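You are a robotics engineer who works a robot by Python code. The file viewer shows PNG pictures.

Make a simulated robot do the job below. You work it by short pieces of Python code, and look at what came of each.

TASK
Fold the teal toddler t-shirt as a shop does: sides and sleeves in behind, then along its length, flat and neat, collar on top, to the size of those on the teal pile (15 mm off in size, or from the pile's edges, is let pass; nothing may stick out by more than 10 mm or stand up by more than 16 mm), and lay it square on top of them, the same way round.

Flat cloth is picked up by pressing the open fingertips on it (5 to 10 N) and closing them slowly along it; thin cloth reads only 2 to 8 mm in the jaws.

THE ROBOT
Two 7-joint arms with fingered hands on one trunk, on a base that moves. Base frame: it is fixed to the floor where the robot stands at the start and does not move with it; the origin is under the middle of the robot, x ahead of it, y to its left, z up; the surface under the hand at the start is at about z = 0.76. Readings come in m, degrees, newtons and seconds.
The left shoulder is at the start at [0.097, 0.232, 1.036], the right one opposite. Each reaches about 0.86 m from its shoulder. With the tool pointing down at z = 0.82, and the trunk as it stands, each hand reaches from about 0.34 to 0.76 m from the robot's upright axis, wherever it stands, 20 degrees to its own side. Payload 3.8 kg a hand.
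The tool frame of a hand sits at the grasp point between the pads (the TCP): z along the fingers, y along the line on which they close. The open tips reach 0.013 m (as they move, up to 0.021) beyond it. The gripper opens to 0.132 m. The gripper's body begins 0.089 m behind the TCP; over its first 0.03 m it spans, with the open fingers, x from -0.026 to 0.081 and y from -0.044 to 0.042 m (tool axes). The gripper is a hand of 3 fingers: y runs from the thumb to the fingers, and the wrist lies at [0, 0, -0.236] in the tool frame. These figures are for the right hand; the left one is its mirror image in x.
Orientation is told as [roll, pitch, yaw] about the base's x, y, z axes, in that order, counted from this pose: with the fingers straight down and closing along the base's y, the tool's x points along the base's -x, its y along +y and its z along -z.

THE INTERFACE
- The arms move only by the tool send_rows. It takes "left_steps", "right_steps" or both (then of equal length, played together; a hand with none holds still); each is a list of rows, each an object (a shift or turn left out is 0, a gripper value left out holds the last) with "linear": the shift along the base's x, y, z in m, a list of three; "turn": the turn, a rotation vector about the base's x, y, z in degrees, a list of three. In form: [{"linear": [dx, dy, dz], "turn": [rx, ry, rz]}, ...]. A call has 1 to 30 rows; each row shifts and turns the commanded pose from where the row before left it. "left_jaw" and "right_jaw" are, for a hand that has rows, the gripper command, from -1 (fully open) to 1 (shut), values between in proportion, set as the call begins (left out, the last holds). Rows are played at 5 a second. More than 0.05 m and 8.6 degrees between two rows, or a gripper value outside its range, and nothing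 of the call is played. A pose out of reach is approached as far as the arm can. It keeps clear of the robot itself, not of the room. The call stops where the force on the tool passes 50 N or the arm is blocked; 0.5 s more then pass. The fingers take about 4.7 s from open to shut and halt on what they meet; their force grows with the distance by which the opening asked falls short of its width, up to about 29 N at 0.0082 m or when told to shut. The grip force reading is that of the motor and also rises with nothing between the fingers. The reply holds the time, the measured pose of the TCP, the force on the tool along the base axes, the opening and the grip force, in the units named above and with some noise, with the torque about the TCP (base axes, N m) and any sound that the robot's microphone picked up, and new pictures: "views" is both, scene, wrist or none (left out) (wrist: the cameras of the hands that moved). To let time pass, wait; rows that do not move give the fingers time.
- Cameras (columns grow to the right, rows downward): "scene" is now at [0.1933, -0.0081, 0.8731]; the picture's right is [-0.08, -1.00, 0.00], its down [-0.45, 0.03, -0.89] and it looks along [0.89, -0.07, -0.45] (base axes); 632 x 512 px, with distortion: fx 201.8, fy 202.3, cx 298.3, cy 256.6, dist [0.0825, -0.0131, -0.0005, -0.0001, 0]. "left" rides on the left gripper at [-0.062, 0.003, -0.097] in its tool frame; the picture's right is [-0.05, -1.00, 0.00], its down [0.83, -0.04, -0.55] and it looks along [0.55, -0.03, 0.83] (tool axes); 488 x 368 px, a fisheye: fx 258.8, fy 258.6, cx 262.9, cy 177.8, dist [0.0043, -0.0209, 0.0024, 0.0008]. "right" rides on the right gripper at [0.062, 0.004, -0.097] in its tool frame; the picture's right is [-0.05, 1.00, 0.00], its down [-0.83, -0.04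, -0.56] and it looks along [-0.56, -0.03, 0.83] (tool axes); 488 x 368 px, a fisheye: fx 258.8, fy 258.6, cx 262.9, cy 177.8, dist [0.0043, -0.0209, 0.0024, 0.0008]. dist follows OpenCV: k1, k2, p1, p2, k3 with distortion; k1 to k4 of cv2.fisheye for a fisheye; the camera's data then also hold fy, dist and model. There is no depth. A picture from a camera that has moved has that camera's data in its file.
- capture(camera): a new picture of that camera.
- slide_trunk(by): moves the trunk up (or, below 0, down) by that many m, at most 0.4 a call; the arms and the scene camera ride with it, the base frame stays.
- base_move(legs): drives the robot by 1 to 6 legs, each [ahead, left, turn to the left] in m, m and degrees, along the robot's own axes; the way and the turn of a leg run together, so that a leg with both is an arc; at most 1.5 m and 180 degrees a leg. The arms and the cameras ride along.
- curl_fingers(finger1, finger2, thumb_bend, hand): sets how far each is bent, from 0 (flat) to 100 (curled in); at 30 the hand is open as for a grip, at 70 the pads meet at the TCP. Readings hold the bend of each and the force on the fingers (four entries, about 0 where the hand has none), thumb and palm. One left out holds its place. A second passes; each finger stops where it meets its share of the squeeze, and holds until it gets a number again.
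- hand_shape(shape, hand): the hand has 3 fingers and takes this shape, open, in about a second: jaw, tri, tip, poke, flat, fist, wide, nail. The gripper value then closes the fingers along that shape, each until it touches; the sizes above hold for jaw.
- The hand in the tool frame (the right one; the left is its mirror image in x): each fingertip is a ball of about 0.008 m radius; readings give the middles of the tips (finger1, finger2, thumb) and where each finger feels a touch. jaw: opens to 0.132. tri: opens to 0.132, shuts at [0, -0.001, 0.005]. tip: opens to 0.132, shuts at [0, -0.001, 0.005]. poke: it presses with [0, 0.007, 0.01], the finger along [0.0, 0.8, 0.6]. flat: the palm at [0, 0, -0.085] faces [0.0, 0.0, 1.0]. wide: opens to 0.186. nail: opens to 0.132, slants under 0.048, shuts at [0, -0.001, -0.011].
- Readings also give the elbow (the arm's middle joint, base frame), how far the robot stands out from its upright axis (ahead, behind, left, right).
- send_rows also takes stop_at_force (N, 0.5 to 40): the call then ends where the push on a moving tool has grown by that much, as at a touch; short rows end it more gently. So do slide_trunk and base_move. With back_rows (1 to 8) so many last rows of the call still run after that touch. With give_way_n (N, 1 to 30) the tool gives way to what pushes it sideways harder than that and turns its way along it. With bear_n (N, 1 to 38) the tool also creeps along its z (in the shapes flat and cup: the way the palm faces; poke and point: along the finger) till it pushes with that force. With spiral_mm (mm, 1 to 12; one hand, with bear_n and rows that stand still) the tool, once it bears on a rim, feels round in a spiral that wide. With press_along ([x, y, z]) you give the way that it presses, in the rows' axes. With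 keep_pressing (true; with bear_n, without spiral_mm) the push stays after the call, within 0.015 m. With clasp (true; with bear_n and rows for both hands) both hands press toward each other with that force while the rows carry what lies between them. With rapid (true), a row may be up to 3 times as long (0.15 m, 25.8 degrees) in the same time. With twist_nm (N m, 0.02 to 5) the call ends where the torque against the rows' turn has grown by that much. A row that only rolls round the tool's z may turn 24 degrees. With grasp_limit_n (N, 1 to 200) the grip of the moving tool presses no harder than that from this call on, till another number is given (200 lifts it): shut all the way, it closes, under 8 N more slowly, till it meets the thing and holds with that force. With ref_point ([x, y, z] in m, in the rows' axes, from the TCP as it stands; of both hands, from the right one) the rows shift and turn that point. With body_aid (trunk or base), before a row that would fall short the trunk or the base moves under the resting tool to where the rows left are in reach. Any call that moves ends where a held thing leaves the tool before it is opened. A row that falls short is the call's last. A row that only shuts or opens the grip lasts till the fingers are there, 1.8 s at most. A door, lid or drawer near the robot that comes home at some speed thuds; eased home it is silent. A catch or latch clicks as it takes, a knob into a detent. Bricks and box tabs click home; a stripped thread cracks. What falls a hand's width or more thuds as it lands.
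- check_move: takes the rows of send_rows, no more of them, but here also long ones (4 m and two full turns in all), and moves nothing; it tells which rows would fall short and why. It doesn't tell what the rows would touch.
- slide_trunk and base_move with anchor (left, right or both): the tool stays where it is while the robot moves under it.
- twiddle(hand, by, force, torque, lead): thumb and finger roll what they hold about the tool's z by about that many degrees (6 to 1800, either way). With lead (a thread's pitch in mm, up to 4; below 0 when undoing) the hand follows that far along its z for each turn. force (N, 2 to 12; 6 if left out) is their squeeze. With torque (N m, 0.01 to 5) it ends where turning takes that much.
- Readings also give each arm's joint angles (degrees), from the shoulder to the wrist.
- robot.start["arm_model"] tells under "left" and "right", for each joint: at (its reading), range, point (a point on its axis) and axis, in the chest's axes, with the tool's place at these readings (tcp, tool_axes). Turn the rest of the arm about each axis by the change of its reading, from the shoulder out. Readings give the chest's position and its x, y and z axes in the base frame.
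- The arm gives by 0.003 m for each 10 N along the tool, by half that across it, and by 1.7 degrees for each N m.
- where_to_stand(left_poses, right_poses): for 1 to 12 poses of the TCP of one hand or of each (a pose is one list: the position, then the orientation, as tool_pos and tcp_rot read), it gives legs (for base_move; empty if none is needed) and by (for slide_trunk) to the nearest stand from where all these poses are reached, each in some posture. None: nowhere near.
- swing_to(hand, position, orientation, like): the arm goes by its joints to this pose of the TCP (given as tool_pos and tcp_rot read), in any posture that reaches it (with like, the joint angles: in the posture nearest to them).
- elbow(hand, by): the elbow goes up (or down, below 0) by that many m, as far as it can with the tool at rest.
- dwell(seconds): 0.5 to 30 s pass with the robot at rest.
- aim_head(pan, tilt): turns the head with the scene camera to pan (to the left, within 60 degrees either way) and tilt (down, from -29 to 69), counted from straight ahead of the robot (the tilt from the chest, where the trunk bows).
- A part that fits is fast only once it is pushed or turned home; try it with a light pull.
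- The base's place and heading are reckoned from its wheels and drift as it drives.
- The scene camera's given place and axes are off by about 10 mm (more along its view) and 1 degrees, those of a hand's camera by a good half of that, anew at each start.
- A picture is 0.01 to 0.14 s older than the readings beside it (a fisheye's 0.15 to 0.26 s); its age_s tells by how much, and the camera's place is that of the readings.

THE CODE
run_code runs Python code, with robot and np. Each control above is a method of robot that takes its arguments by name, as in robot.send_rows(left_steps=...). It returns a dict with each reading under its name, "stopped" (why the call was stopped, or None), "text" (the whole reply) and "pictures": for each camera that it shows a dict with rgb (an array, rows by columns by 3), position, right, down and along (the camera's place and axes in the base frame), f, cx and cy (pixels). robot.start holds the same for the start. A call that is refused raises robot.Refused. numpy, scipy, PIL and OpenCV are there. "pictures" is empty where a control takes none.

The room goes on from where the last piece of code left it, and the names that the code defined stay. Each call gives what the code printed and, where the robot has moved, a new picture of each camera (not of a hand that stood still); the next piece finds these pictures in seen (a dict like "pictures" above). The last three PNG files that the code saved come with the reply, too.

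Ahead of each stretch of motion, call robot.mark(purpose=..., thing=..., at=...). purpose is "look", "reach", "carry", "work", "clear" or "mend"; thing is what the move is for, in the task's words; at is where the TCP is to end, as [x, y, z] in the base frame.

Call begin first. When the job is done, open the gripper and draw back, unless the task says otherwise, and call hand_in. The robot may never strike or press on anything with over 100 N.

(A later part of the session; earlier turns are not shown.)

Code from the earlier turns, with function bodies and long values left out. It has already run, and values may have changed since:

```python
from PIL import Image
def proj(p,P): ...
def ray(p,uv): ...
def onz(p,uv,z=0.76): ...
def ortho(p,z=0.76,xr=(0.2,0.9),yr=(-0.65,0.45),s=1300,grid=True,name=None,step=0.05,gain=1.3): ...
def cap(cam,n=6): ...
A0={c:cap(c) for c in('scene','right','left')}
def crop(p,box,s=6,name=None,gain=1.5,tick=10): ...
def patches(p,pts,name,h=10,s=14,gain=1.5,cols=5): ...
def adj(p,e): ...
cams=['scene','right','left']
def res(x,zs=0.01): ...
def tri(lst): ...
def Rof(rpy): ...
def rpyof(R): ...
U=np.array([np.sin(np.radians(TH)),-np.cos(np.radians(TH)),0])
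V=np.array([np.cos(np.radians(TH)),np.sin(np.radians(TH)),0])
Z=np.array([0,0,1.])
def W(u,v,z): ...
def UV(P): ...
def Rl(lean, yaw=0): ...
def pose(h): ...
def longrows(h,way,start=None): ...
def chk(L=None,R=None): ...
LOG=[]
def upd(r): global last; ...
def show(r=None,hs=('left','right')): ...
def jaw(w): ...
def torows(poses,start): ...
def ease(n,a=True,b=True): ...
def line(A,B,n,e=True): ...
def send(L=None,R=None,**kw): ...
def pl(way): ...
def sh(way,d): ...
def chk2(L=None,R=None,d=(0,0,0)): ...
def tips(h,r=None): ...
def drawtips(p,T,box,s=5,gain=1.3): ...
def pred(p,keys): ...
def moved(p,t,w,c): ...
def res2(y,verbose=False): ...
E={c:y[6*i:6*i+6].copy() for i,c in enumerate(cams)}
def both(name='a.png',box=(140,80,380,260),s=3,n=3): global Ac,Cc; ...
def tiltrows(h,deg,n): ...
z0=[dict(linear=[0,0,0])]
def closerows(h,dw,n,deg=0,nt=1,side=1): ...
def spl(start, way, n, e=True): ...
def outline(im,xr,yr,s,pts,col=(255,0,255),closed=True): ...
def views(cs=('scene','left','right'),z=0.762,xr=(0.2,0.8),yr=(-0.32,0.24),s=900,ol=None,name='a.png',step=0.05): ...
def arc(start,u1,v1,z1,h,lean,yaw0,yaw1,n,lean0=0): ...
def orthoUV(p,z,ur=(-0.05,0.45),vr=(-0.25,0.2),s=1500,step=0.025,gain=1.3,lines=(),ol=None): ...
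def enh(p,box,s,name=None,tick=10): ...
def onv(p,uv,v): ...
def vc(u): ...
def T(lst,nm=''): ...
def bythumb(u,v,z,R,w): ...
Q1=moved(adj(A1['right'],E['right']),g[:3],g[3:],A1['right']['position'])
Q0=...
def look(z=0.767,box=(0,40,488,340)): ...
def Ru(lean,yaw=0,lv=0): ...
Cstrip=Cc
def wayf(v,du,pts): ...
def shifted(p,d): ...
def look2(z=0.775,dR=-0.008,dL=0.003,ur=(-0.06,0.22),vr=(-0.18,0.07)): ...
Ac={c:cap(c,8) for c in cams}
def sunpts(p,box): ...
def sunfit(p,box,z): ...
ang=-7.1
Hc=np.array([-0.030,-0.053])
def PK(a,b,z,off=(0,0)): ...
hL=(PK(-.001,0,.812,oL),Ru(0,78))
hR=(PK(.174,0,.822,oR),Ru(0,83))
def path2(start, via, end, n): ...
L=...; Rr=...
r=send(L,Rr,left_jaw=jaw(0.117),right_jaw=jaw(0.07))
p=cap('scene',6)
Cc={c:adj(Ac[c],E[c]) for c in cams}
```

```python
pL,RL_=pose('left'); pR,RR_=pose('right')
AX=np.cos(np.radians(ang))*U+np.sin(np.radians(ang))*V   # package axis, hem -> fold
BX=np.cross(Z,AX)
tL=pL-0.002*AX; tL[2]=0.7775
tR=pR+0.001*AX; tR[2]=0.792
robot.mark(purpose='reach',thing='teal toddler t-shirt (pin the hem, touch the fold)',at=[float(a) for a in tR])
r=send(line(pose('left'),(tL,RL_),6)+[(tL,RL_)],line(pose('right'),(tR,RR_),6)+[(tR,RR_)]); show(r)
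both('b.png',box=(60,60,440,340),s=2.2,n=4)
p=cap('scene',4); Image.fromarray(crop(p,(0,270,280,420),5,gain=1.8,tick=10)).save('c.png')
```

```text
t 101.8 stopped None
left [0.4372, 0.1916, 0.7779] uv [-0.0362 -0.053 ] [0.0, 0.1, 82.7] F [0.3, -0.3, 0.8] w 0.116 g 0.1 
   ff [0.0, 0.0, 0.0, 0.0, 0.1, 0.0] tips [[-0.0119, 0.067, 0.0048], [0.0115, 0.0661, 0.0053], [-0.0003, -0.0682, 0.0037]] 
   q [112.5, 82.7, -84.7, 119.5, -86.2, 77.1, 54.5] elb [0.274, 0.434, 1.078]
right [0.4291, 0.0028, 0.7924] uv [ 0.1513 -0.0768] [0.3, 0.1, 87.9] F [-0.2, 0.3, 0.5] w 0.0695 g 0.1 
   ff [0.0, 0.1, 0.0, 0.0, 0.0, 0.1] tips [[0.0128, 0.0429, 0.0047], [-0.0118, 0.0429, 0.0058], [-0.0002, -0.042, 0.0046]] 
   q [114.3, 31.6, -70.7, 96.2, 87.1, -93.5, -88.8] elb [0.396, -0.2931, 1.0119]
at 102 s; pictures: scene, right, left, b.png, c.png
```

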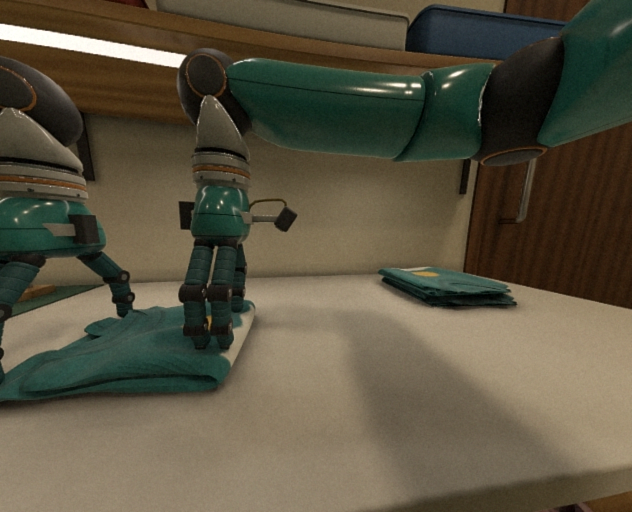

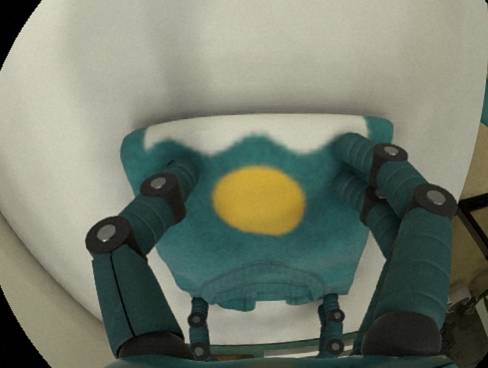

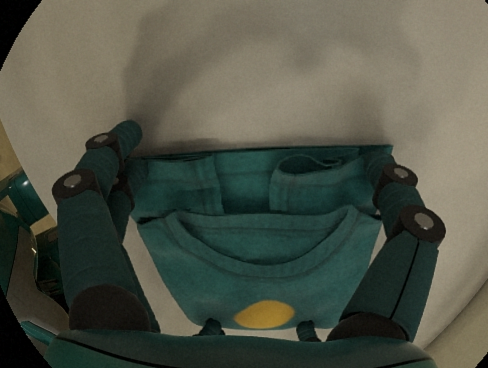

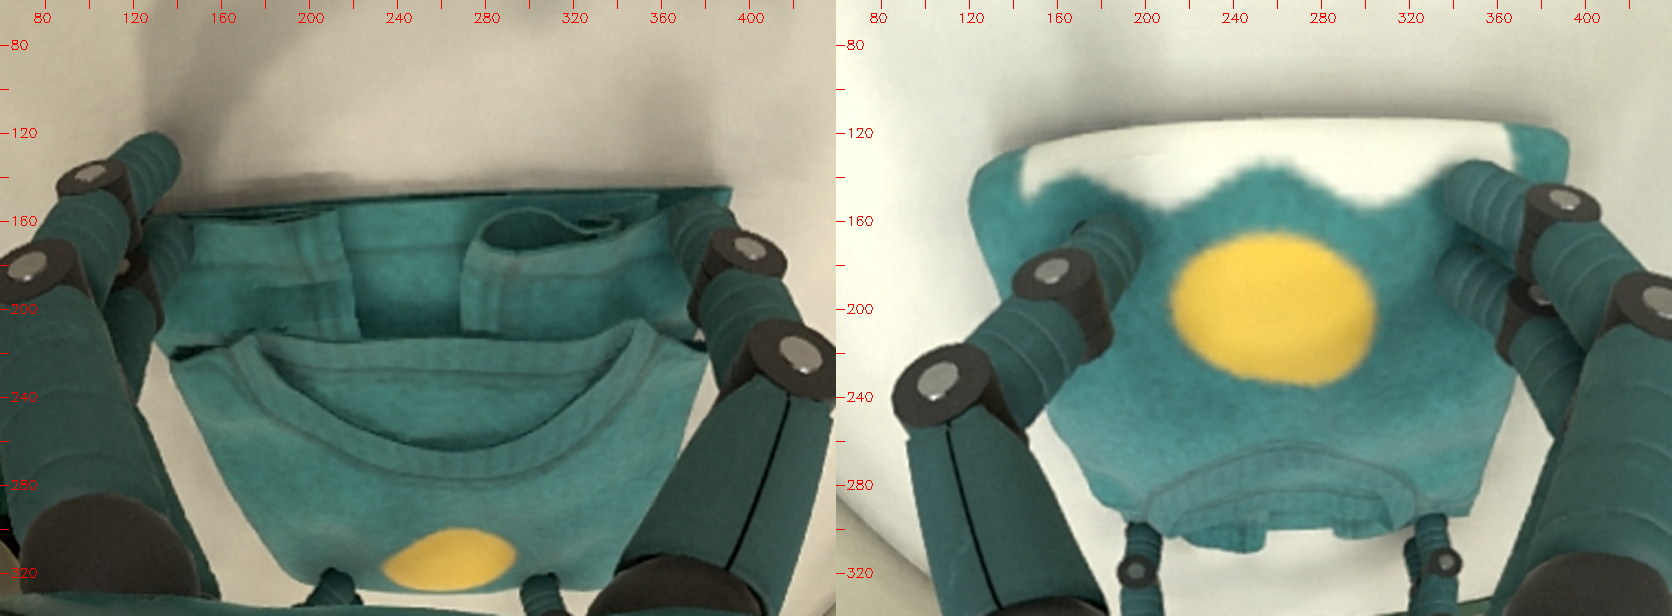

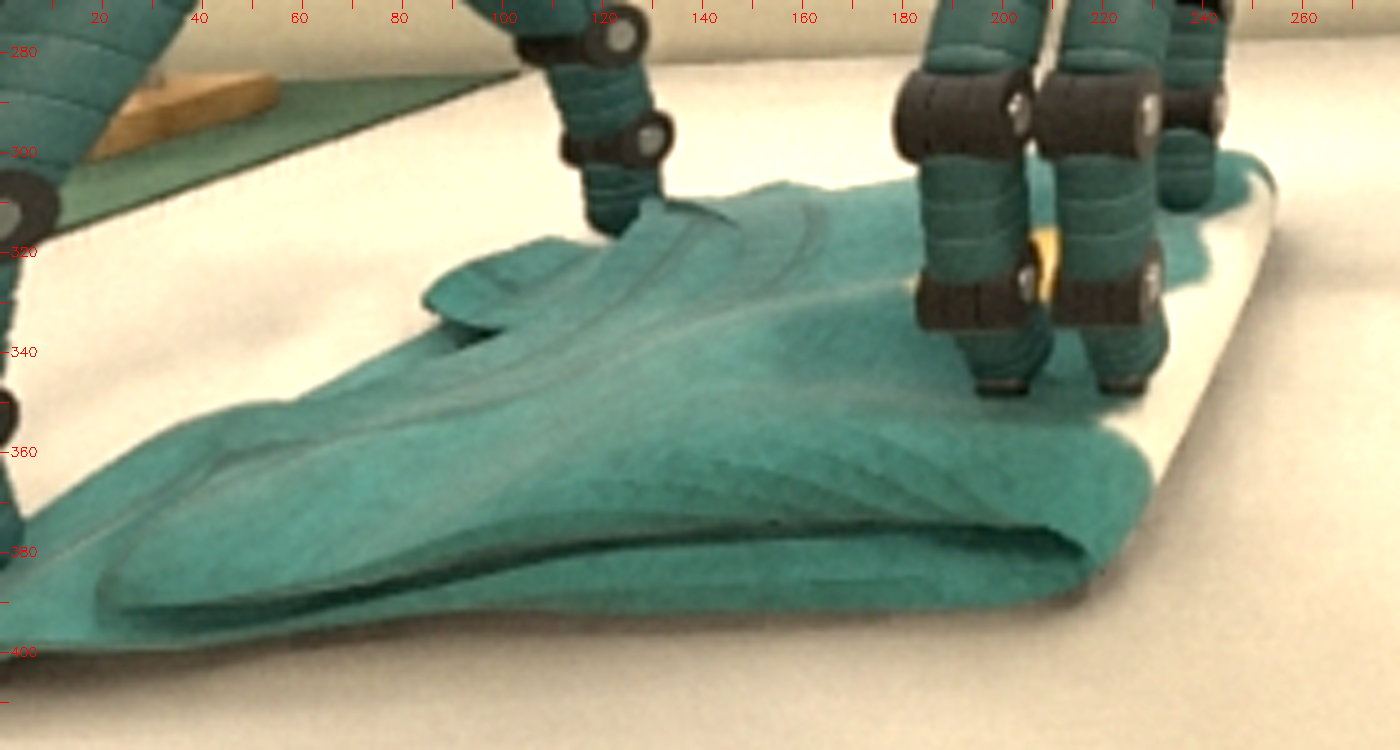

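```python
B0={c:Ac[c] for c in cams}; S1=p
pL,RL_=pose('left'); pR,RR_=pose('right')
tL=pL.copy(); tL[2]=0.7745
t1=pR.copy(); t1[2]=0.7875
t2=t1-0.012*AX
robot.mark(purpose='work',thing='teal toddler t-shirt (roll the fold so the collar meets the hem)',at=[float(a) for a in t2])
L=line(pose('left'),(tL,RL_),2)+[(tL,RL_)]*5
Rr=line(pose('right'),(t1,RR_),2)+line((t1,RR_),(t2,RR_),4)+[(t2,RR_)]
r=send(L,Rr); show(r)
both('b.png',box=(60,60,440,340),s=2.2,n=4)
p=cap('scene',4); Image.fromarray(crop(p,(0,270,280,420),5,gain=1.8,tick=10)).save('c.png')
```

```text
t 103.4 stopped None
left [0.4374, 0.1916, 0.7761] uv [-0.0361 -0.0528] [0.3, 0.2, 82.7] F [0.8, 0.1, 4.5] w 0.1175 g 0.1 
   ff [0.1, 0.0, 0.1, 0.1, 0.0, 0.1] tips [[-0.0119, 0.067, 0.0048], [0.0121, 0.0674, 0.0067], [-0.0003, -0.0682, 0.0037]] 
   q [112.2, 82.4, -84.7, 119.0, -86.0, 77.1, 54.2] elb [0.275, 0.4339, 1.077]
right [0.4291, 0.0145, 0.7877] uv [ 0.1396 -0.0759] [0.3, 0.1, 87.9] F [-0.2, -0.4, 0.4] w 0.0695 g 0.1 
   ff [0.0, 0.1, 0.1, 0.0, 0.0, 0.0] tips [[0.0128, 0.0429, 0.0047], [-0.0118, 0.0429, 0.0058], [-0.0002, -0.042, 0.0046]] 
   q [114.5, 29.4, -71.1, 94.1, 86.5, -93.3, -88.7] elb [0.396, -0.2821, 1.009]
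at 103 s; pictures: scene, right, b.png, c.png
```

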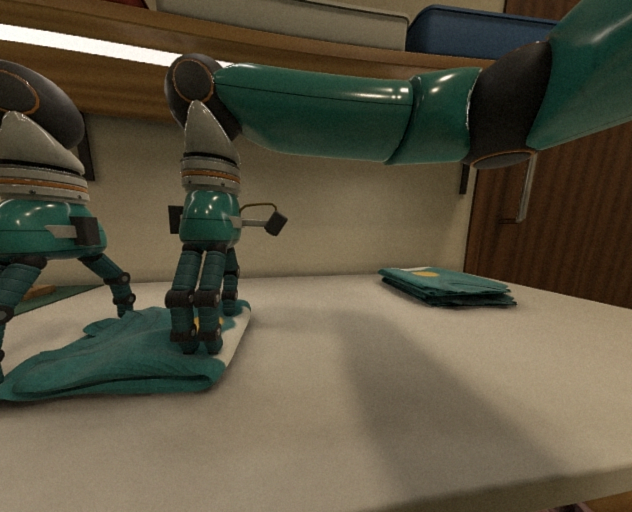

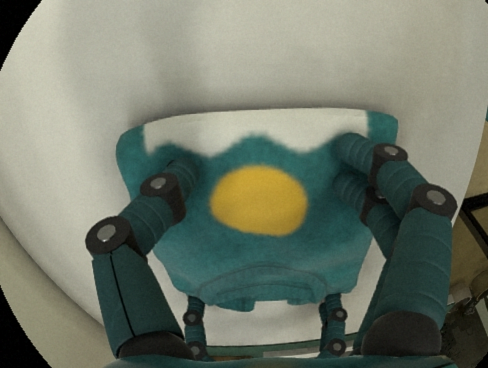

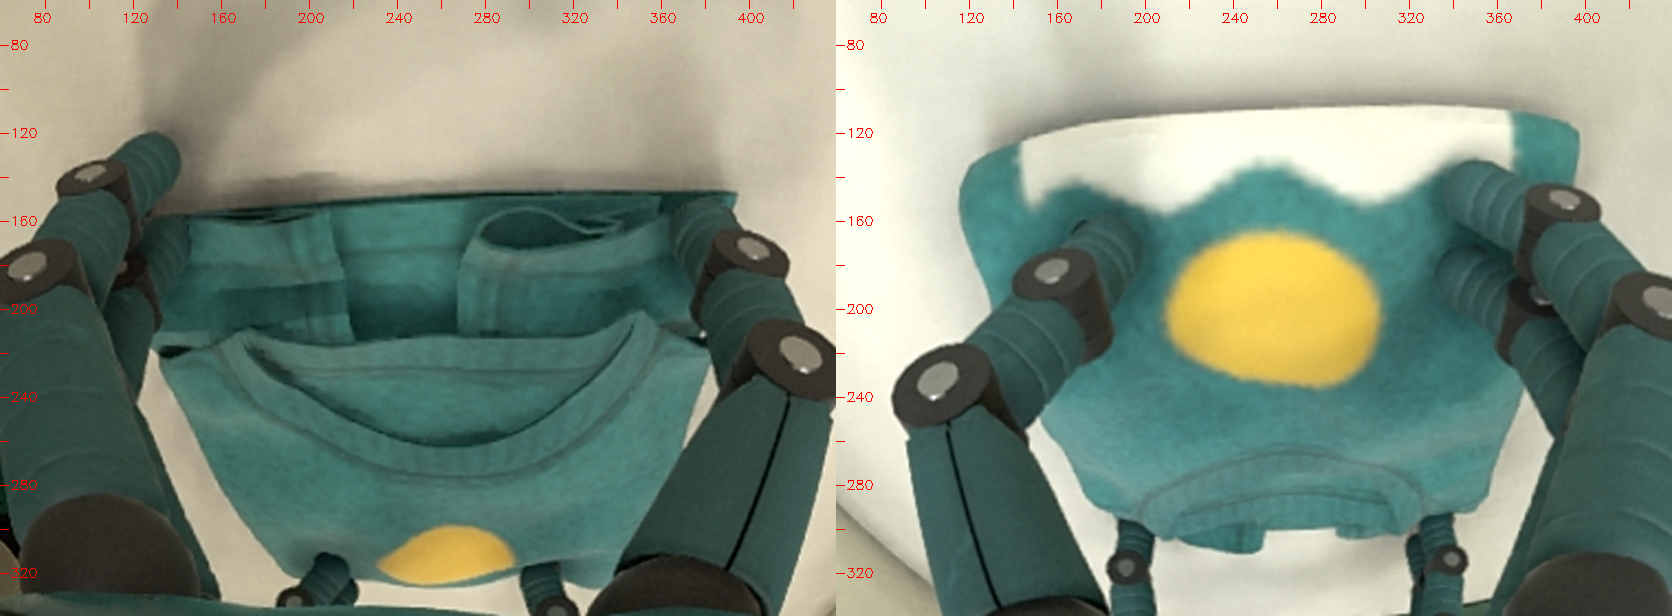

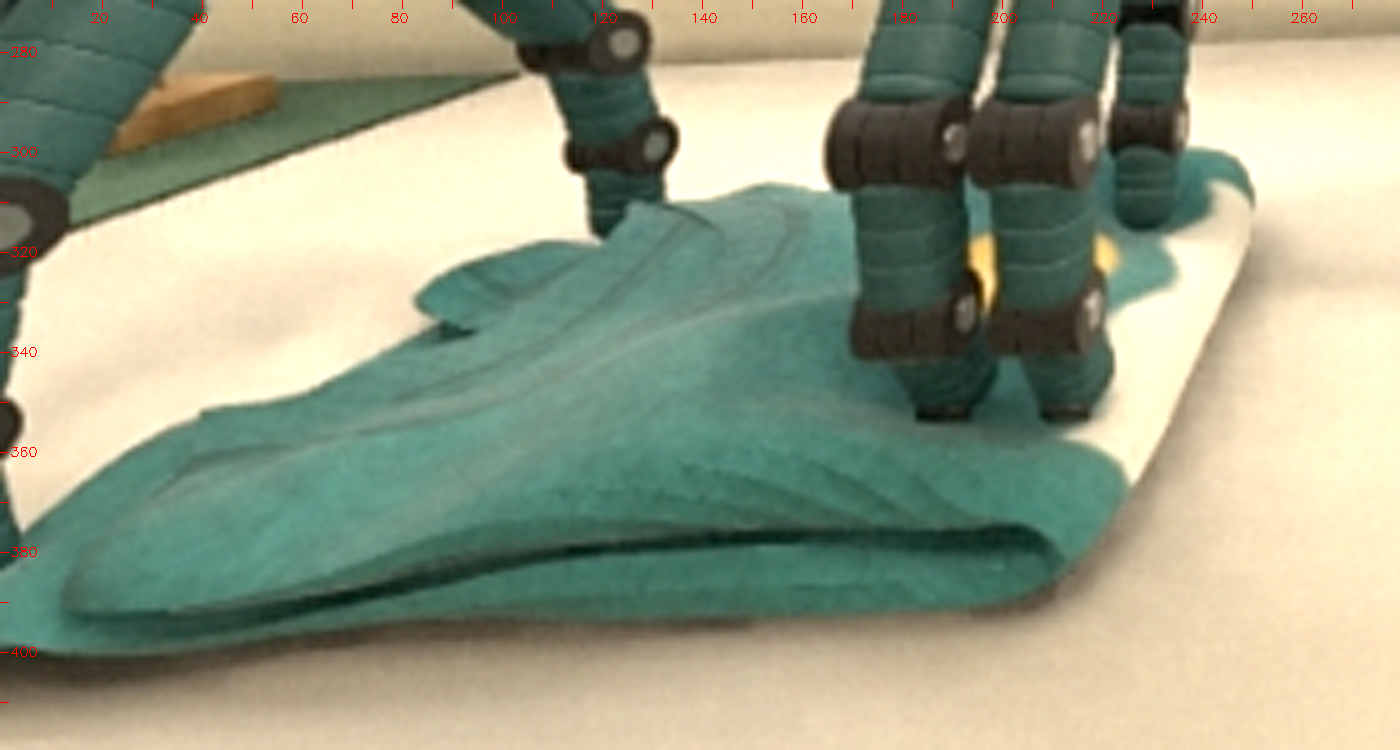

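```python
Image.fromarray(np.vstack([crop(B0['left'],(120,135,400,235),5.2,gain=2.0,tick=10),crop(Ac['left'],(120,135,400,235),5.2,gain=2.0,tick=10)])).save('a.png')
Image.fromarray(np.vstack([crop(B0['right'],(160,240,380,325),6,gain=1.4,tick=10),crop(Ac['right'],(160,240,380,325),6,gain=1.4,tick=10)])).save('b.png')
Image.fromarray(np.vstack([crop(S1,(0,330,240,410),6,gain=2.0,tick=10),crop(p,(0,330,240,410),6,gain=2.0,tick=10)])).save('c.png')
```

```text
at 103 s; pictures: a.png, b.png, c.png
```

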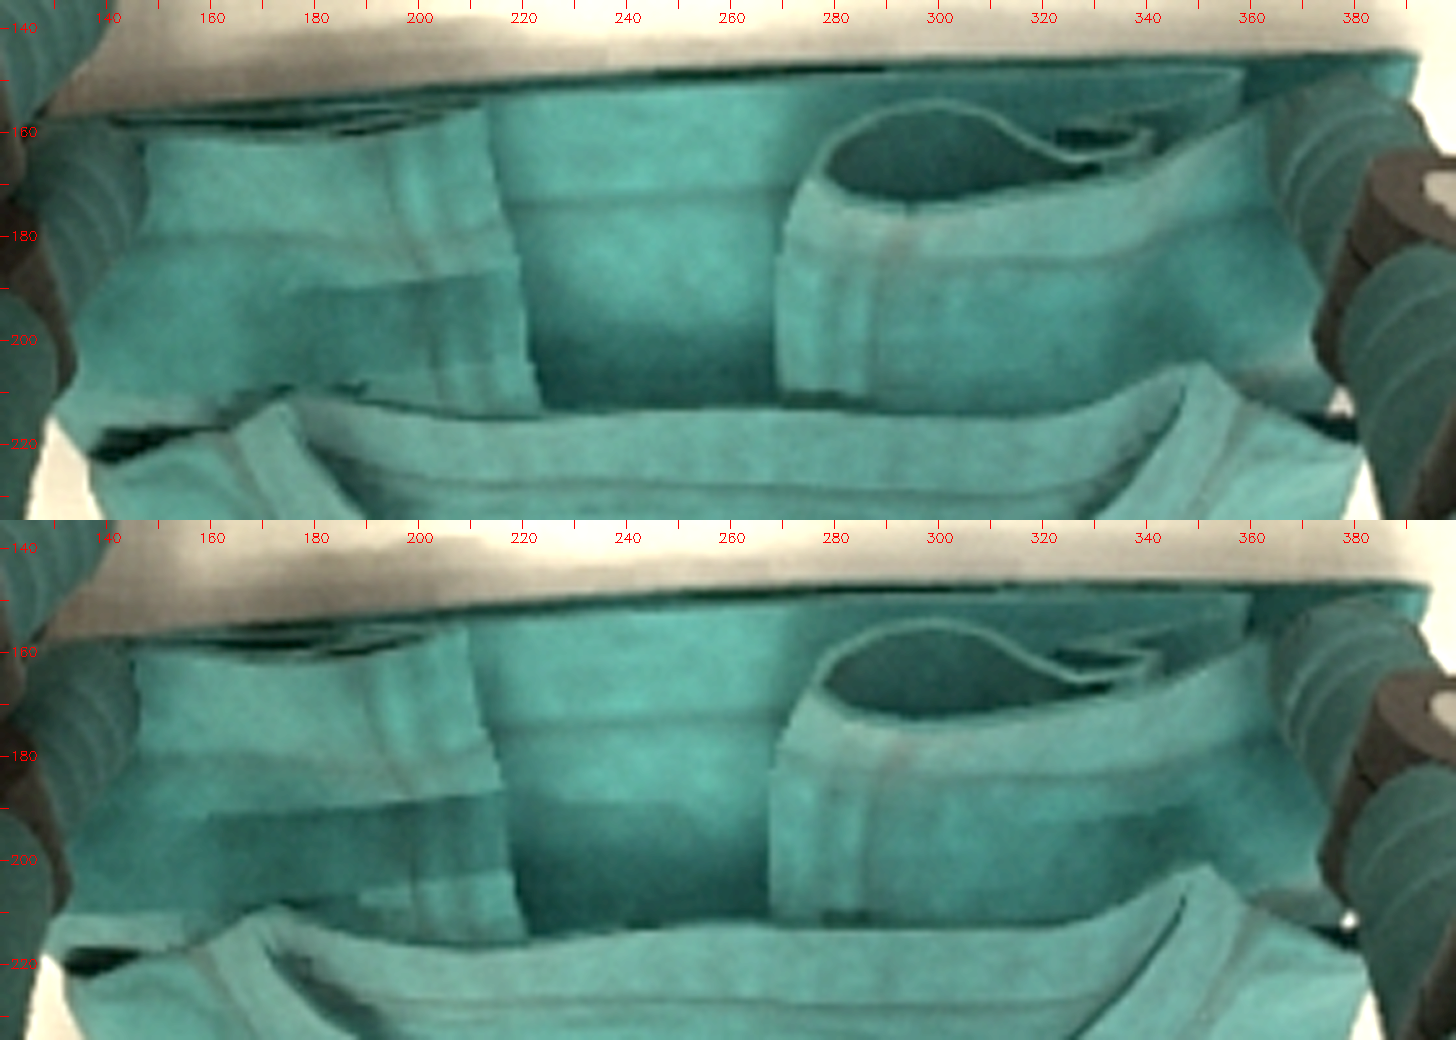

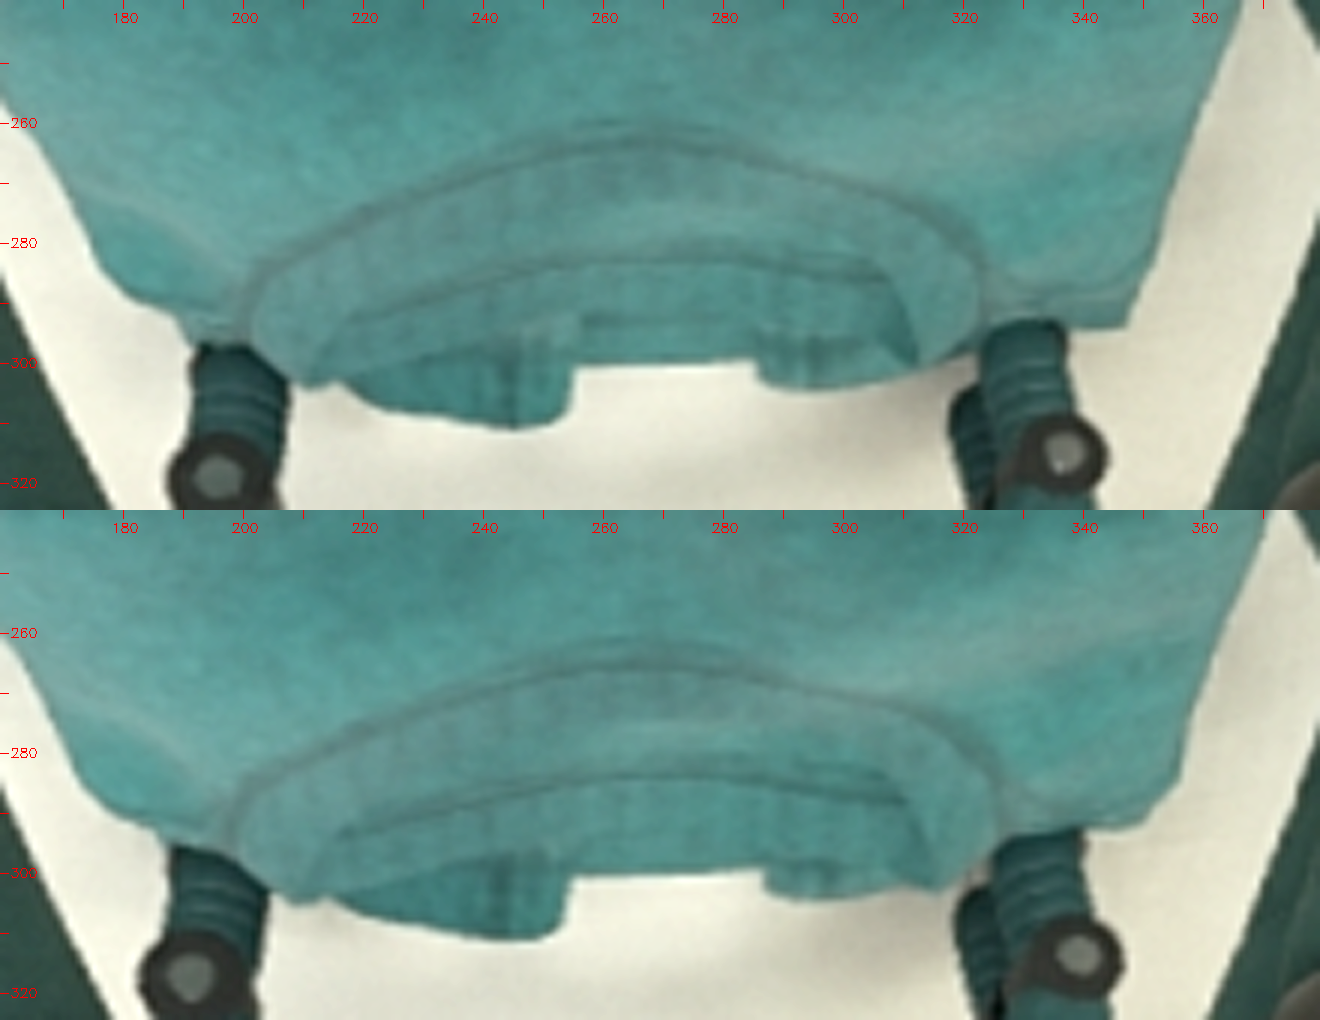

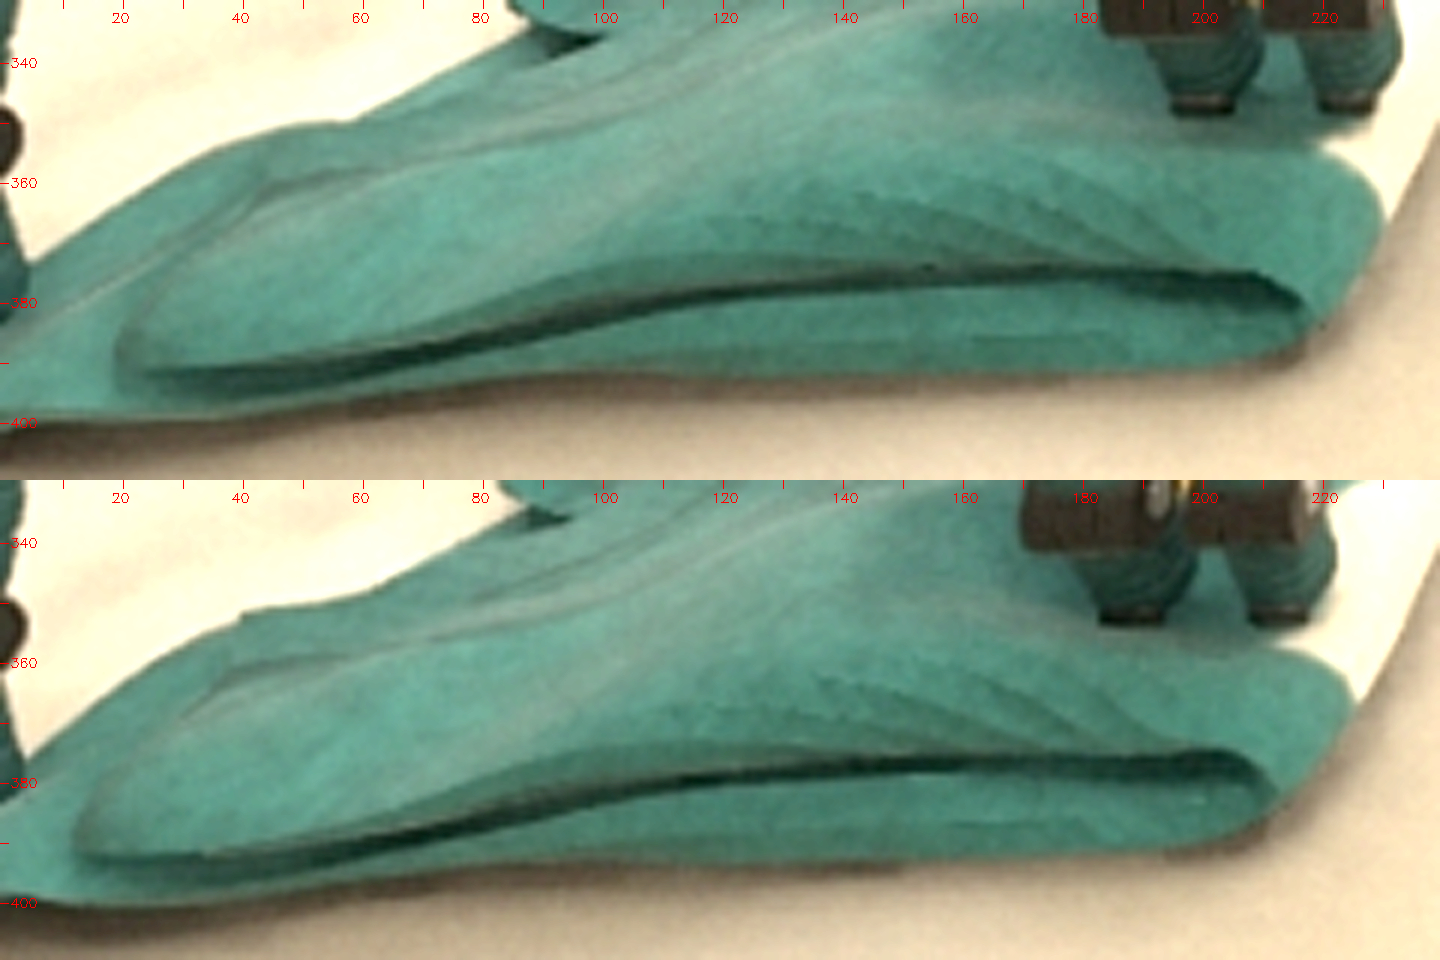

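```python
def haspic(v):
    return isinstance(v,dict) and 'rgb' in v
for k,v in list(globals().items()):
    if haspic(v): print(k,np.round(v['position'],3),v['rgb'].shape, v.get('r',{}).get('time_s'))
    elif isinstance(v,dict) and v and any(haspic(x) for x in v.values()):
        print(k,{c:(np.round(x['position'],3).tolist(),x.get('r',{}).get('time_s')) for c,x in v.items() if haspic(x)})
print(len(LOG))
print([(i,r.get('time_s'),list(r.get('pictures',{}).keys())) for i,r in enumerate(LOG) if r.get('pictures')])
```

```text
seen {'scene': ([0.171, -0.058, 0.91], None), 'right': ([0.423, -0.046, 0.885], None), 'left': ([0.442, 0.254, 0.873], None)}
p [ 0.171 -0.058  0.91 ] (512, 632, 3) None
P0 {'scene': ([0.193, -0.008, 0.873], None), 'right': ([0.343, -0.174, 1.111], None), 'left': ([0.505, 0.183, 1.078], None)}
A0 {'scene': ([0.193, -0.008, 0.873], None), 'right': ([0.343, -0.174, 1.111], None), 'left': ([0.505, 0.183, 1.078], None)}
C0 {'scene': ([0.204, -0.005, 0.862], None), 'right': ([0.339, -0.17, 1.117], None), 'left': ([0.509, 0.179, 1.086], None)}
A1 {'scene': ([0.124, -0.058, 0.873], None), 'right': ([0.274, -0.223, 1.111], None), 'left': ([0.435, 0.134, 1.079], None)}
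C1 {'scene': ([0.135, -0.055, 0.862], None), 'right': ([0.27, -0.22, 1.117], None), 'left': ([0.439, 0.129, 1.086], None)}
A2 {'scene': ([0.124, -0.058, 0.873], None), 'right': ([0.277, -0.198, 0.917], None), 'left': ([0.357, 0.194, 0.917], None)}
C2 {'scene': ([0.135, -0.055, 0.862], None), 'right': ([0.272, -0.2, 0.923], None), 'left': ([0.361, 0.198, 0.924], None)}
Ac {'scene': ([0.171, -0.058, 0.91], None), 'right': ([0.423, -0.046, 0.885], None), 'left': ([0.442, 0.254, 0.873], None)}
Cc {'scene': ([0.179, -0.061, 0.902], None), 'right': ([0.427, -0.056, 0.894], None), 'left': ([0.448, 0.256, 0.885], None)}
Aprev [ 0.124 -0.058  0.874] (512, 632, 3) None
Q1 [ 0.264 -0.226  1.121] (368, 488, 3) None
Q0 [ 0.334 -0.176  1.121] (368, 488, 3) None
S0 [ 0.171 -0.058  0.91 ] (512, 632, 3) None
S1 [ 0.171 -0.058  0.91 ] (512, 632, 3) None
Cstrip {'scene': ([0.179, -0.061, 0.899], None), 'right': ([0.462, -0.247, 0.911], None), 'left': ([0.426, 0.186, 0.913], None)}
B0 {'scene': ([0.171, -0.058, 0.91], None), 'right': ([0.423, -0.058, 0.89], None), 'left': ([0.442, 0.254, 0.875], None)}
57
[(0, 1.5, ['scene']), (16, 34.4, ['scene']), (18, 38.1, ['scene'])]
at 103 s; pictures: none, as the robot has not moved
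```

```python
Image.fromarray(orthoUV(adj(A0['left'],E['left']),0.763,ur=(-0.12,0.45),vr=(-0.25,0.22),s=2200)).save('a.png')
Image.fromarray(np.vstack([orthoUV(Cstrip[c],0.768,ur=(-0.12,0.42),vr=(-0.18,0.08),s=2400) for c in ('left','right')])).save('b.png')
Image.fromarray(np.hstack([orthoUV(q,0.792,ur=(0.44,0.70),vr=(-0.07,0.22),s=2600) for q in (Q0,Q1)])).save('c.png')
```

```text
at 103 s; pictures: a.png, b.png, c.png
```

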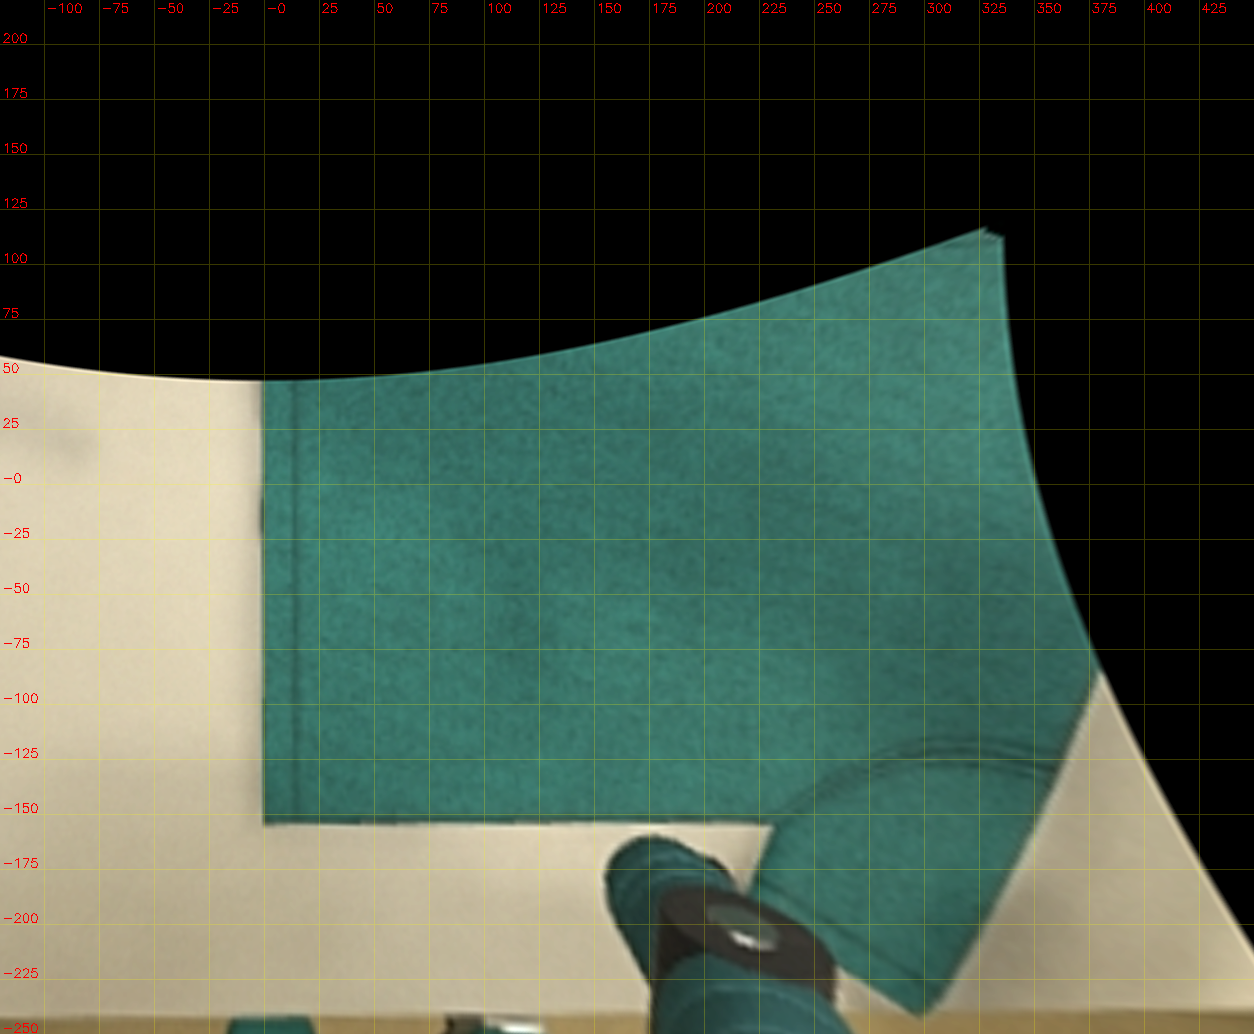

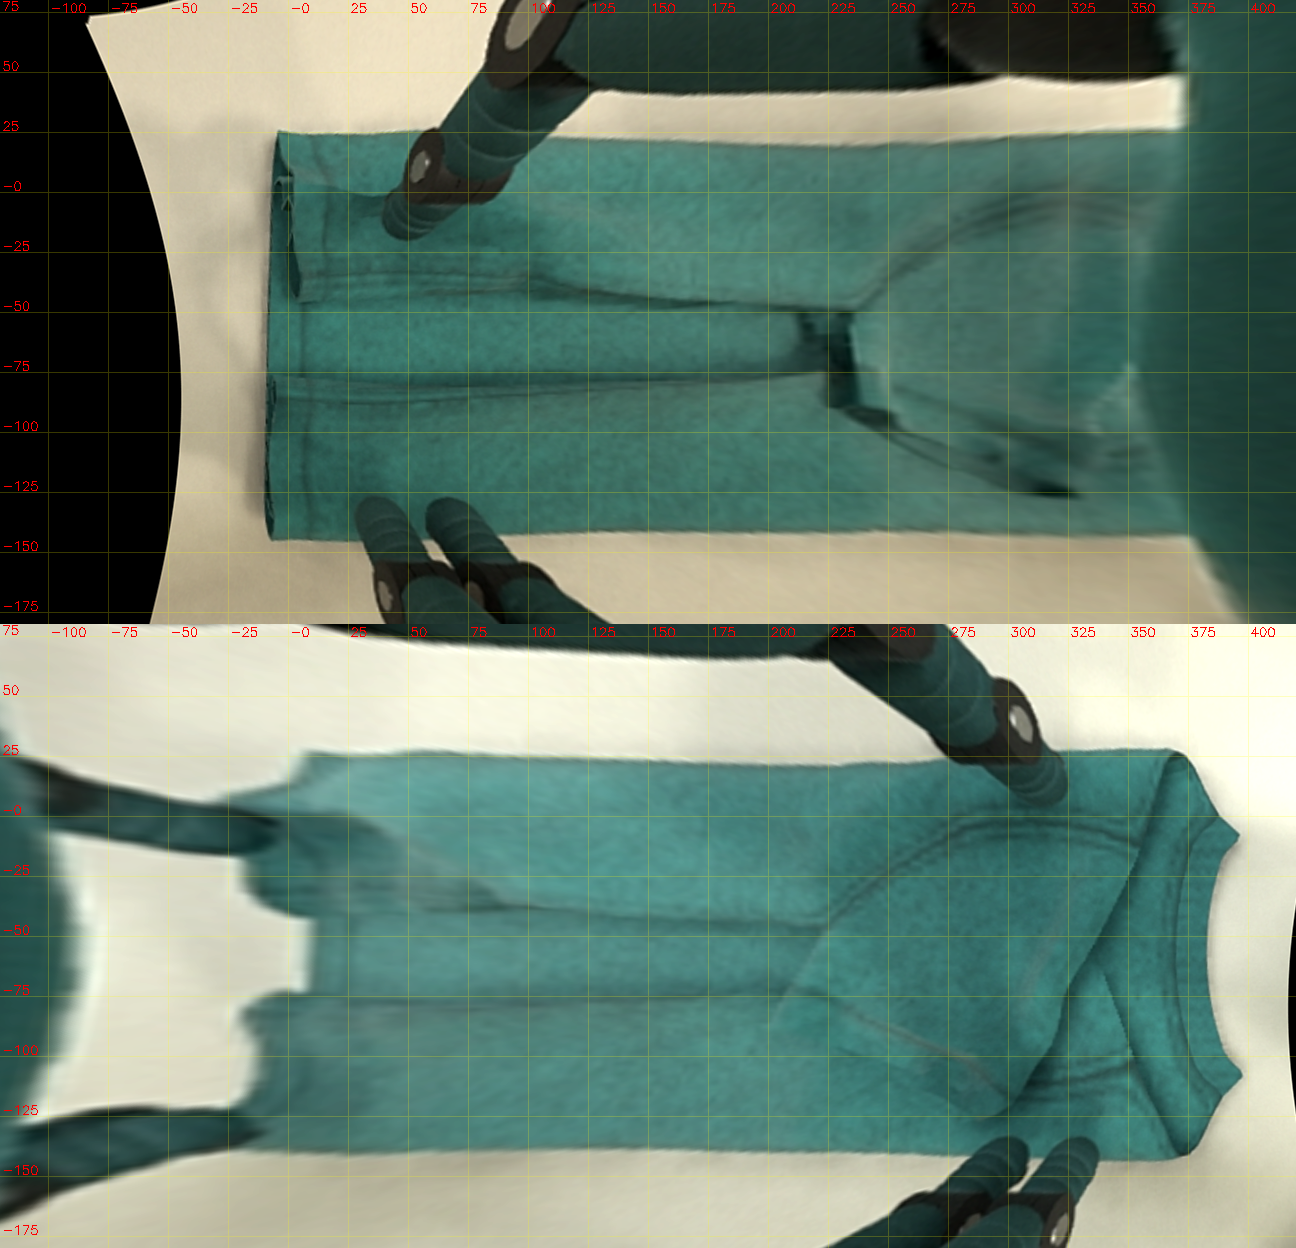

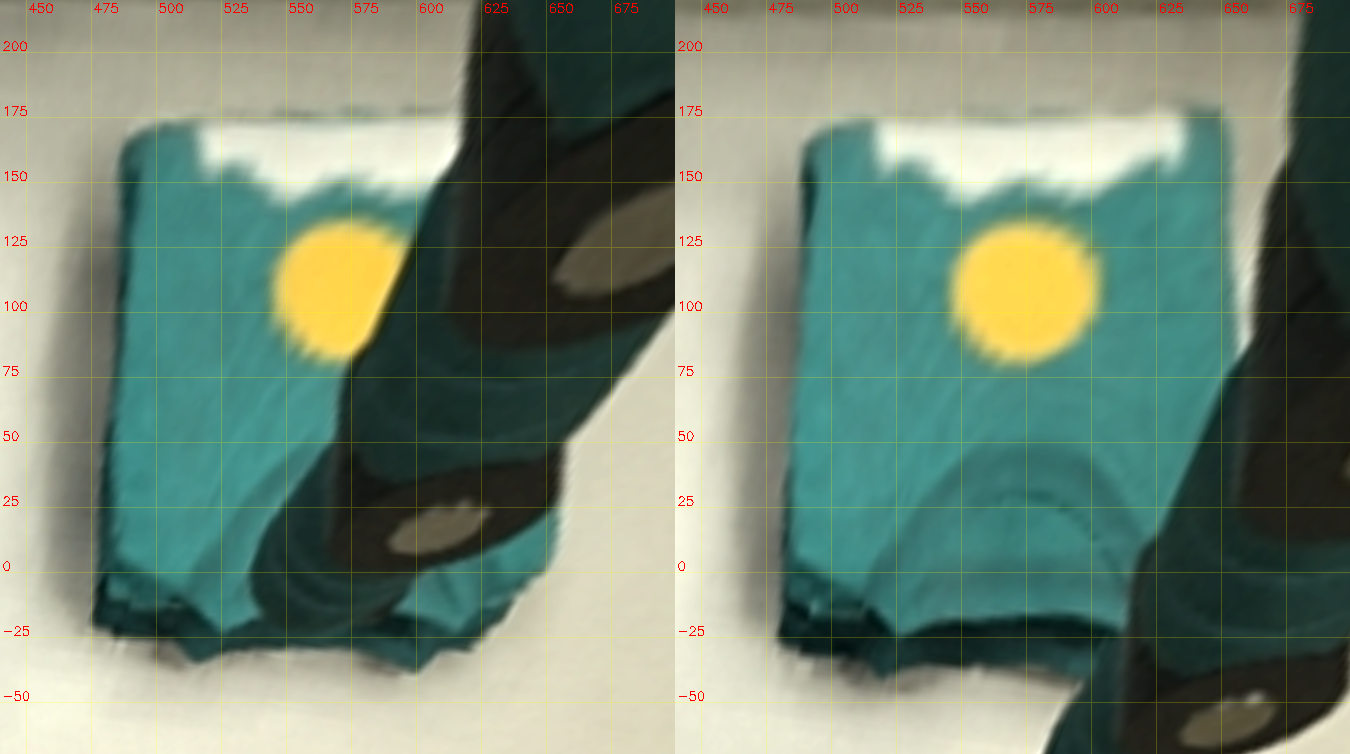

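```python
def AB(P):
    q=UV(P)-Hc; c,s=np.cos(np.radians(ang)),np.sin(np.radians(ang))
    return np.stack([q[...,0]*c+q[...,1]*s,-q[...,0]*s+q[...,1]*c],-1)
cl=adj(Ac['left'],E['left'])
for z in (0.772,0.777,0.782):
    print(z,np.round(AB(onz(cl,np.array([(133,221),(150,219),(173,209),(265,213),(351,201),(368,212),(382,218)]),z))*1000).tolist())
print('hem',np.round(AB(onz(cl,np.array([(145,157),(260,148),(394,147)]),0.7615))*1000).tolist())
print('tips',np.round(AB(tips('left'))*1000).tolist(),np.round(AB(tips('right'))*1000).tolist())
cr=adj(Ac['right'],E['right'])
print('fold',np.round(AB(onz(cr,np.array([(143,124),(200,113),(260,109),(320,108),(367,110)]),0.768))*1000).tolist())
print('sun',sunfit(cr,(200,160,315,240),0.78),sunfit(cr,(200,160,315,240),0.785))
```

```text
0.772 [[37.0, -83.0], [35.0, -69.0], [26.0, -51.0], [30.0, 5.0], [24.0, 56.0], [34.0, 69.0], [40.0, 81.0]]
0.777 [[32.0, -79.0], [30.0, -66.0], [22.0, -48.0], [26.0, 5.0], [20.0, 53.0], [29.0, 66.0], [35.0, 77.0]]
0.782 [[27.0, -75.0], [25.0, -63.0], [17.0, -46.0], [21.0, 5.0], [15.0, 51.0], [24.0, 63.0], [30.0, 74.0]]
hem [[-5.0, -64.0], [-7.0, 3.0], [-6.0, 82.0]]
tips [[-24.0, -66.0], [0.0, -69.0], [-0.0, 67.0]] [[184.0, -45.0], [160.0, -45.0], [171.0, 40.0]]
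fold [[195.0, 66.0], [198.0, 32.0], [198.0, 0.0], [198.0, -31.0], [197.0, -57.0]]
sun [115.  -67.9  49.7  57.3 145.7] [119.1 -68.6  47.5  54.8 145.7]
at 103 s; pictures: none, as the robot has not moved
```

```python
Rn=Ru(0,88)
way=[(PK(0.002,0,0.797),Ru(0,80)),(PK(0.022,0,0.806),Ru(0,84)),(PK(0.043,-0.001,0.799),Rn),(PK(0.044,-0.001,0.789),Rn)]
L=spl(pose('left'),way,8)
pR,RR_=pose('right')
chk2([way[-1]],[(pR-0.013*AX,RR_)])
robot.mark(purpose='reach',thing='teal toddler t-shirt (shoulders)',at=[float(a) for a in way[-1][0]])
r=send(L,None,left_jaw=jaw(0.106)); show(r,('left',))
r=upd(robot.send_rows(left_steps=z0*3,bear_n=3)); show(r,('left',))
both('b.png',box=(60,60,440,340),s=2.2,n=4)
p=cap('scene',4); Image.fromarray(crop(p,(0,270,280,420),5,gain=1.8,tick=10)).save('c.png')
```

```text
every row is in reach
t 105.5 stopped None
left [0.4347, 0.1418, 0.787] uv [ 0.0133 -0.0596] [-0.2, 0.0, 92.7] F [0.3, -0.2, 0.1] w 0.104 g 0.0 
   ff [0.0, 0.0, 0.0, 0.0, 0.1, 0.0] tips [[-0.0115, 0.0621, 0.0047], [0.0123, 0.0613, 0.0052], [-0.0001, -0.0622, 0.0045]] 
   q [116.6, 75.6, -85.2, 119.8, -85.5, 78.7, 72.5] elb [0.3049, 0.4061, 1.0791]
t 106.4 stopped None
left [0.4347, 0.1416, 0.7839] uv [ 0.0135 -0.0596] [-0.2, 0.0, 92.7] F [0.3, -0.2, 0.6] w 0.1042 g 0.0 
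   ff [0.1, 0.0, 0.0, 0.0, 0.1, 0.0] tips [[-0.0115, 0.0621, 0.0047], [0.0123, 0.0613, 0.0052], [-0.0001, -0.0622, 0.0045]] 
   q [116.3, 75.5, -85.3, 119.8, -85.9, 78.4, 72.5] elb [0.3051, 0.4051, 1.078]
at 106 s; pictures: scene, left, b.png, c.png
```

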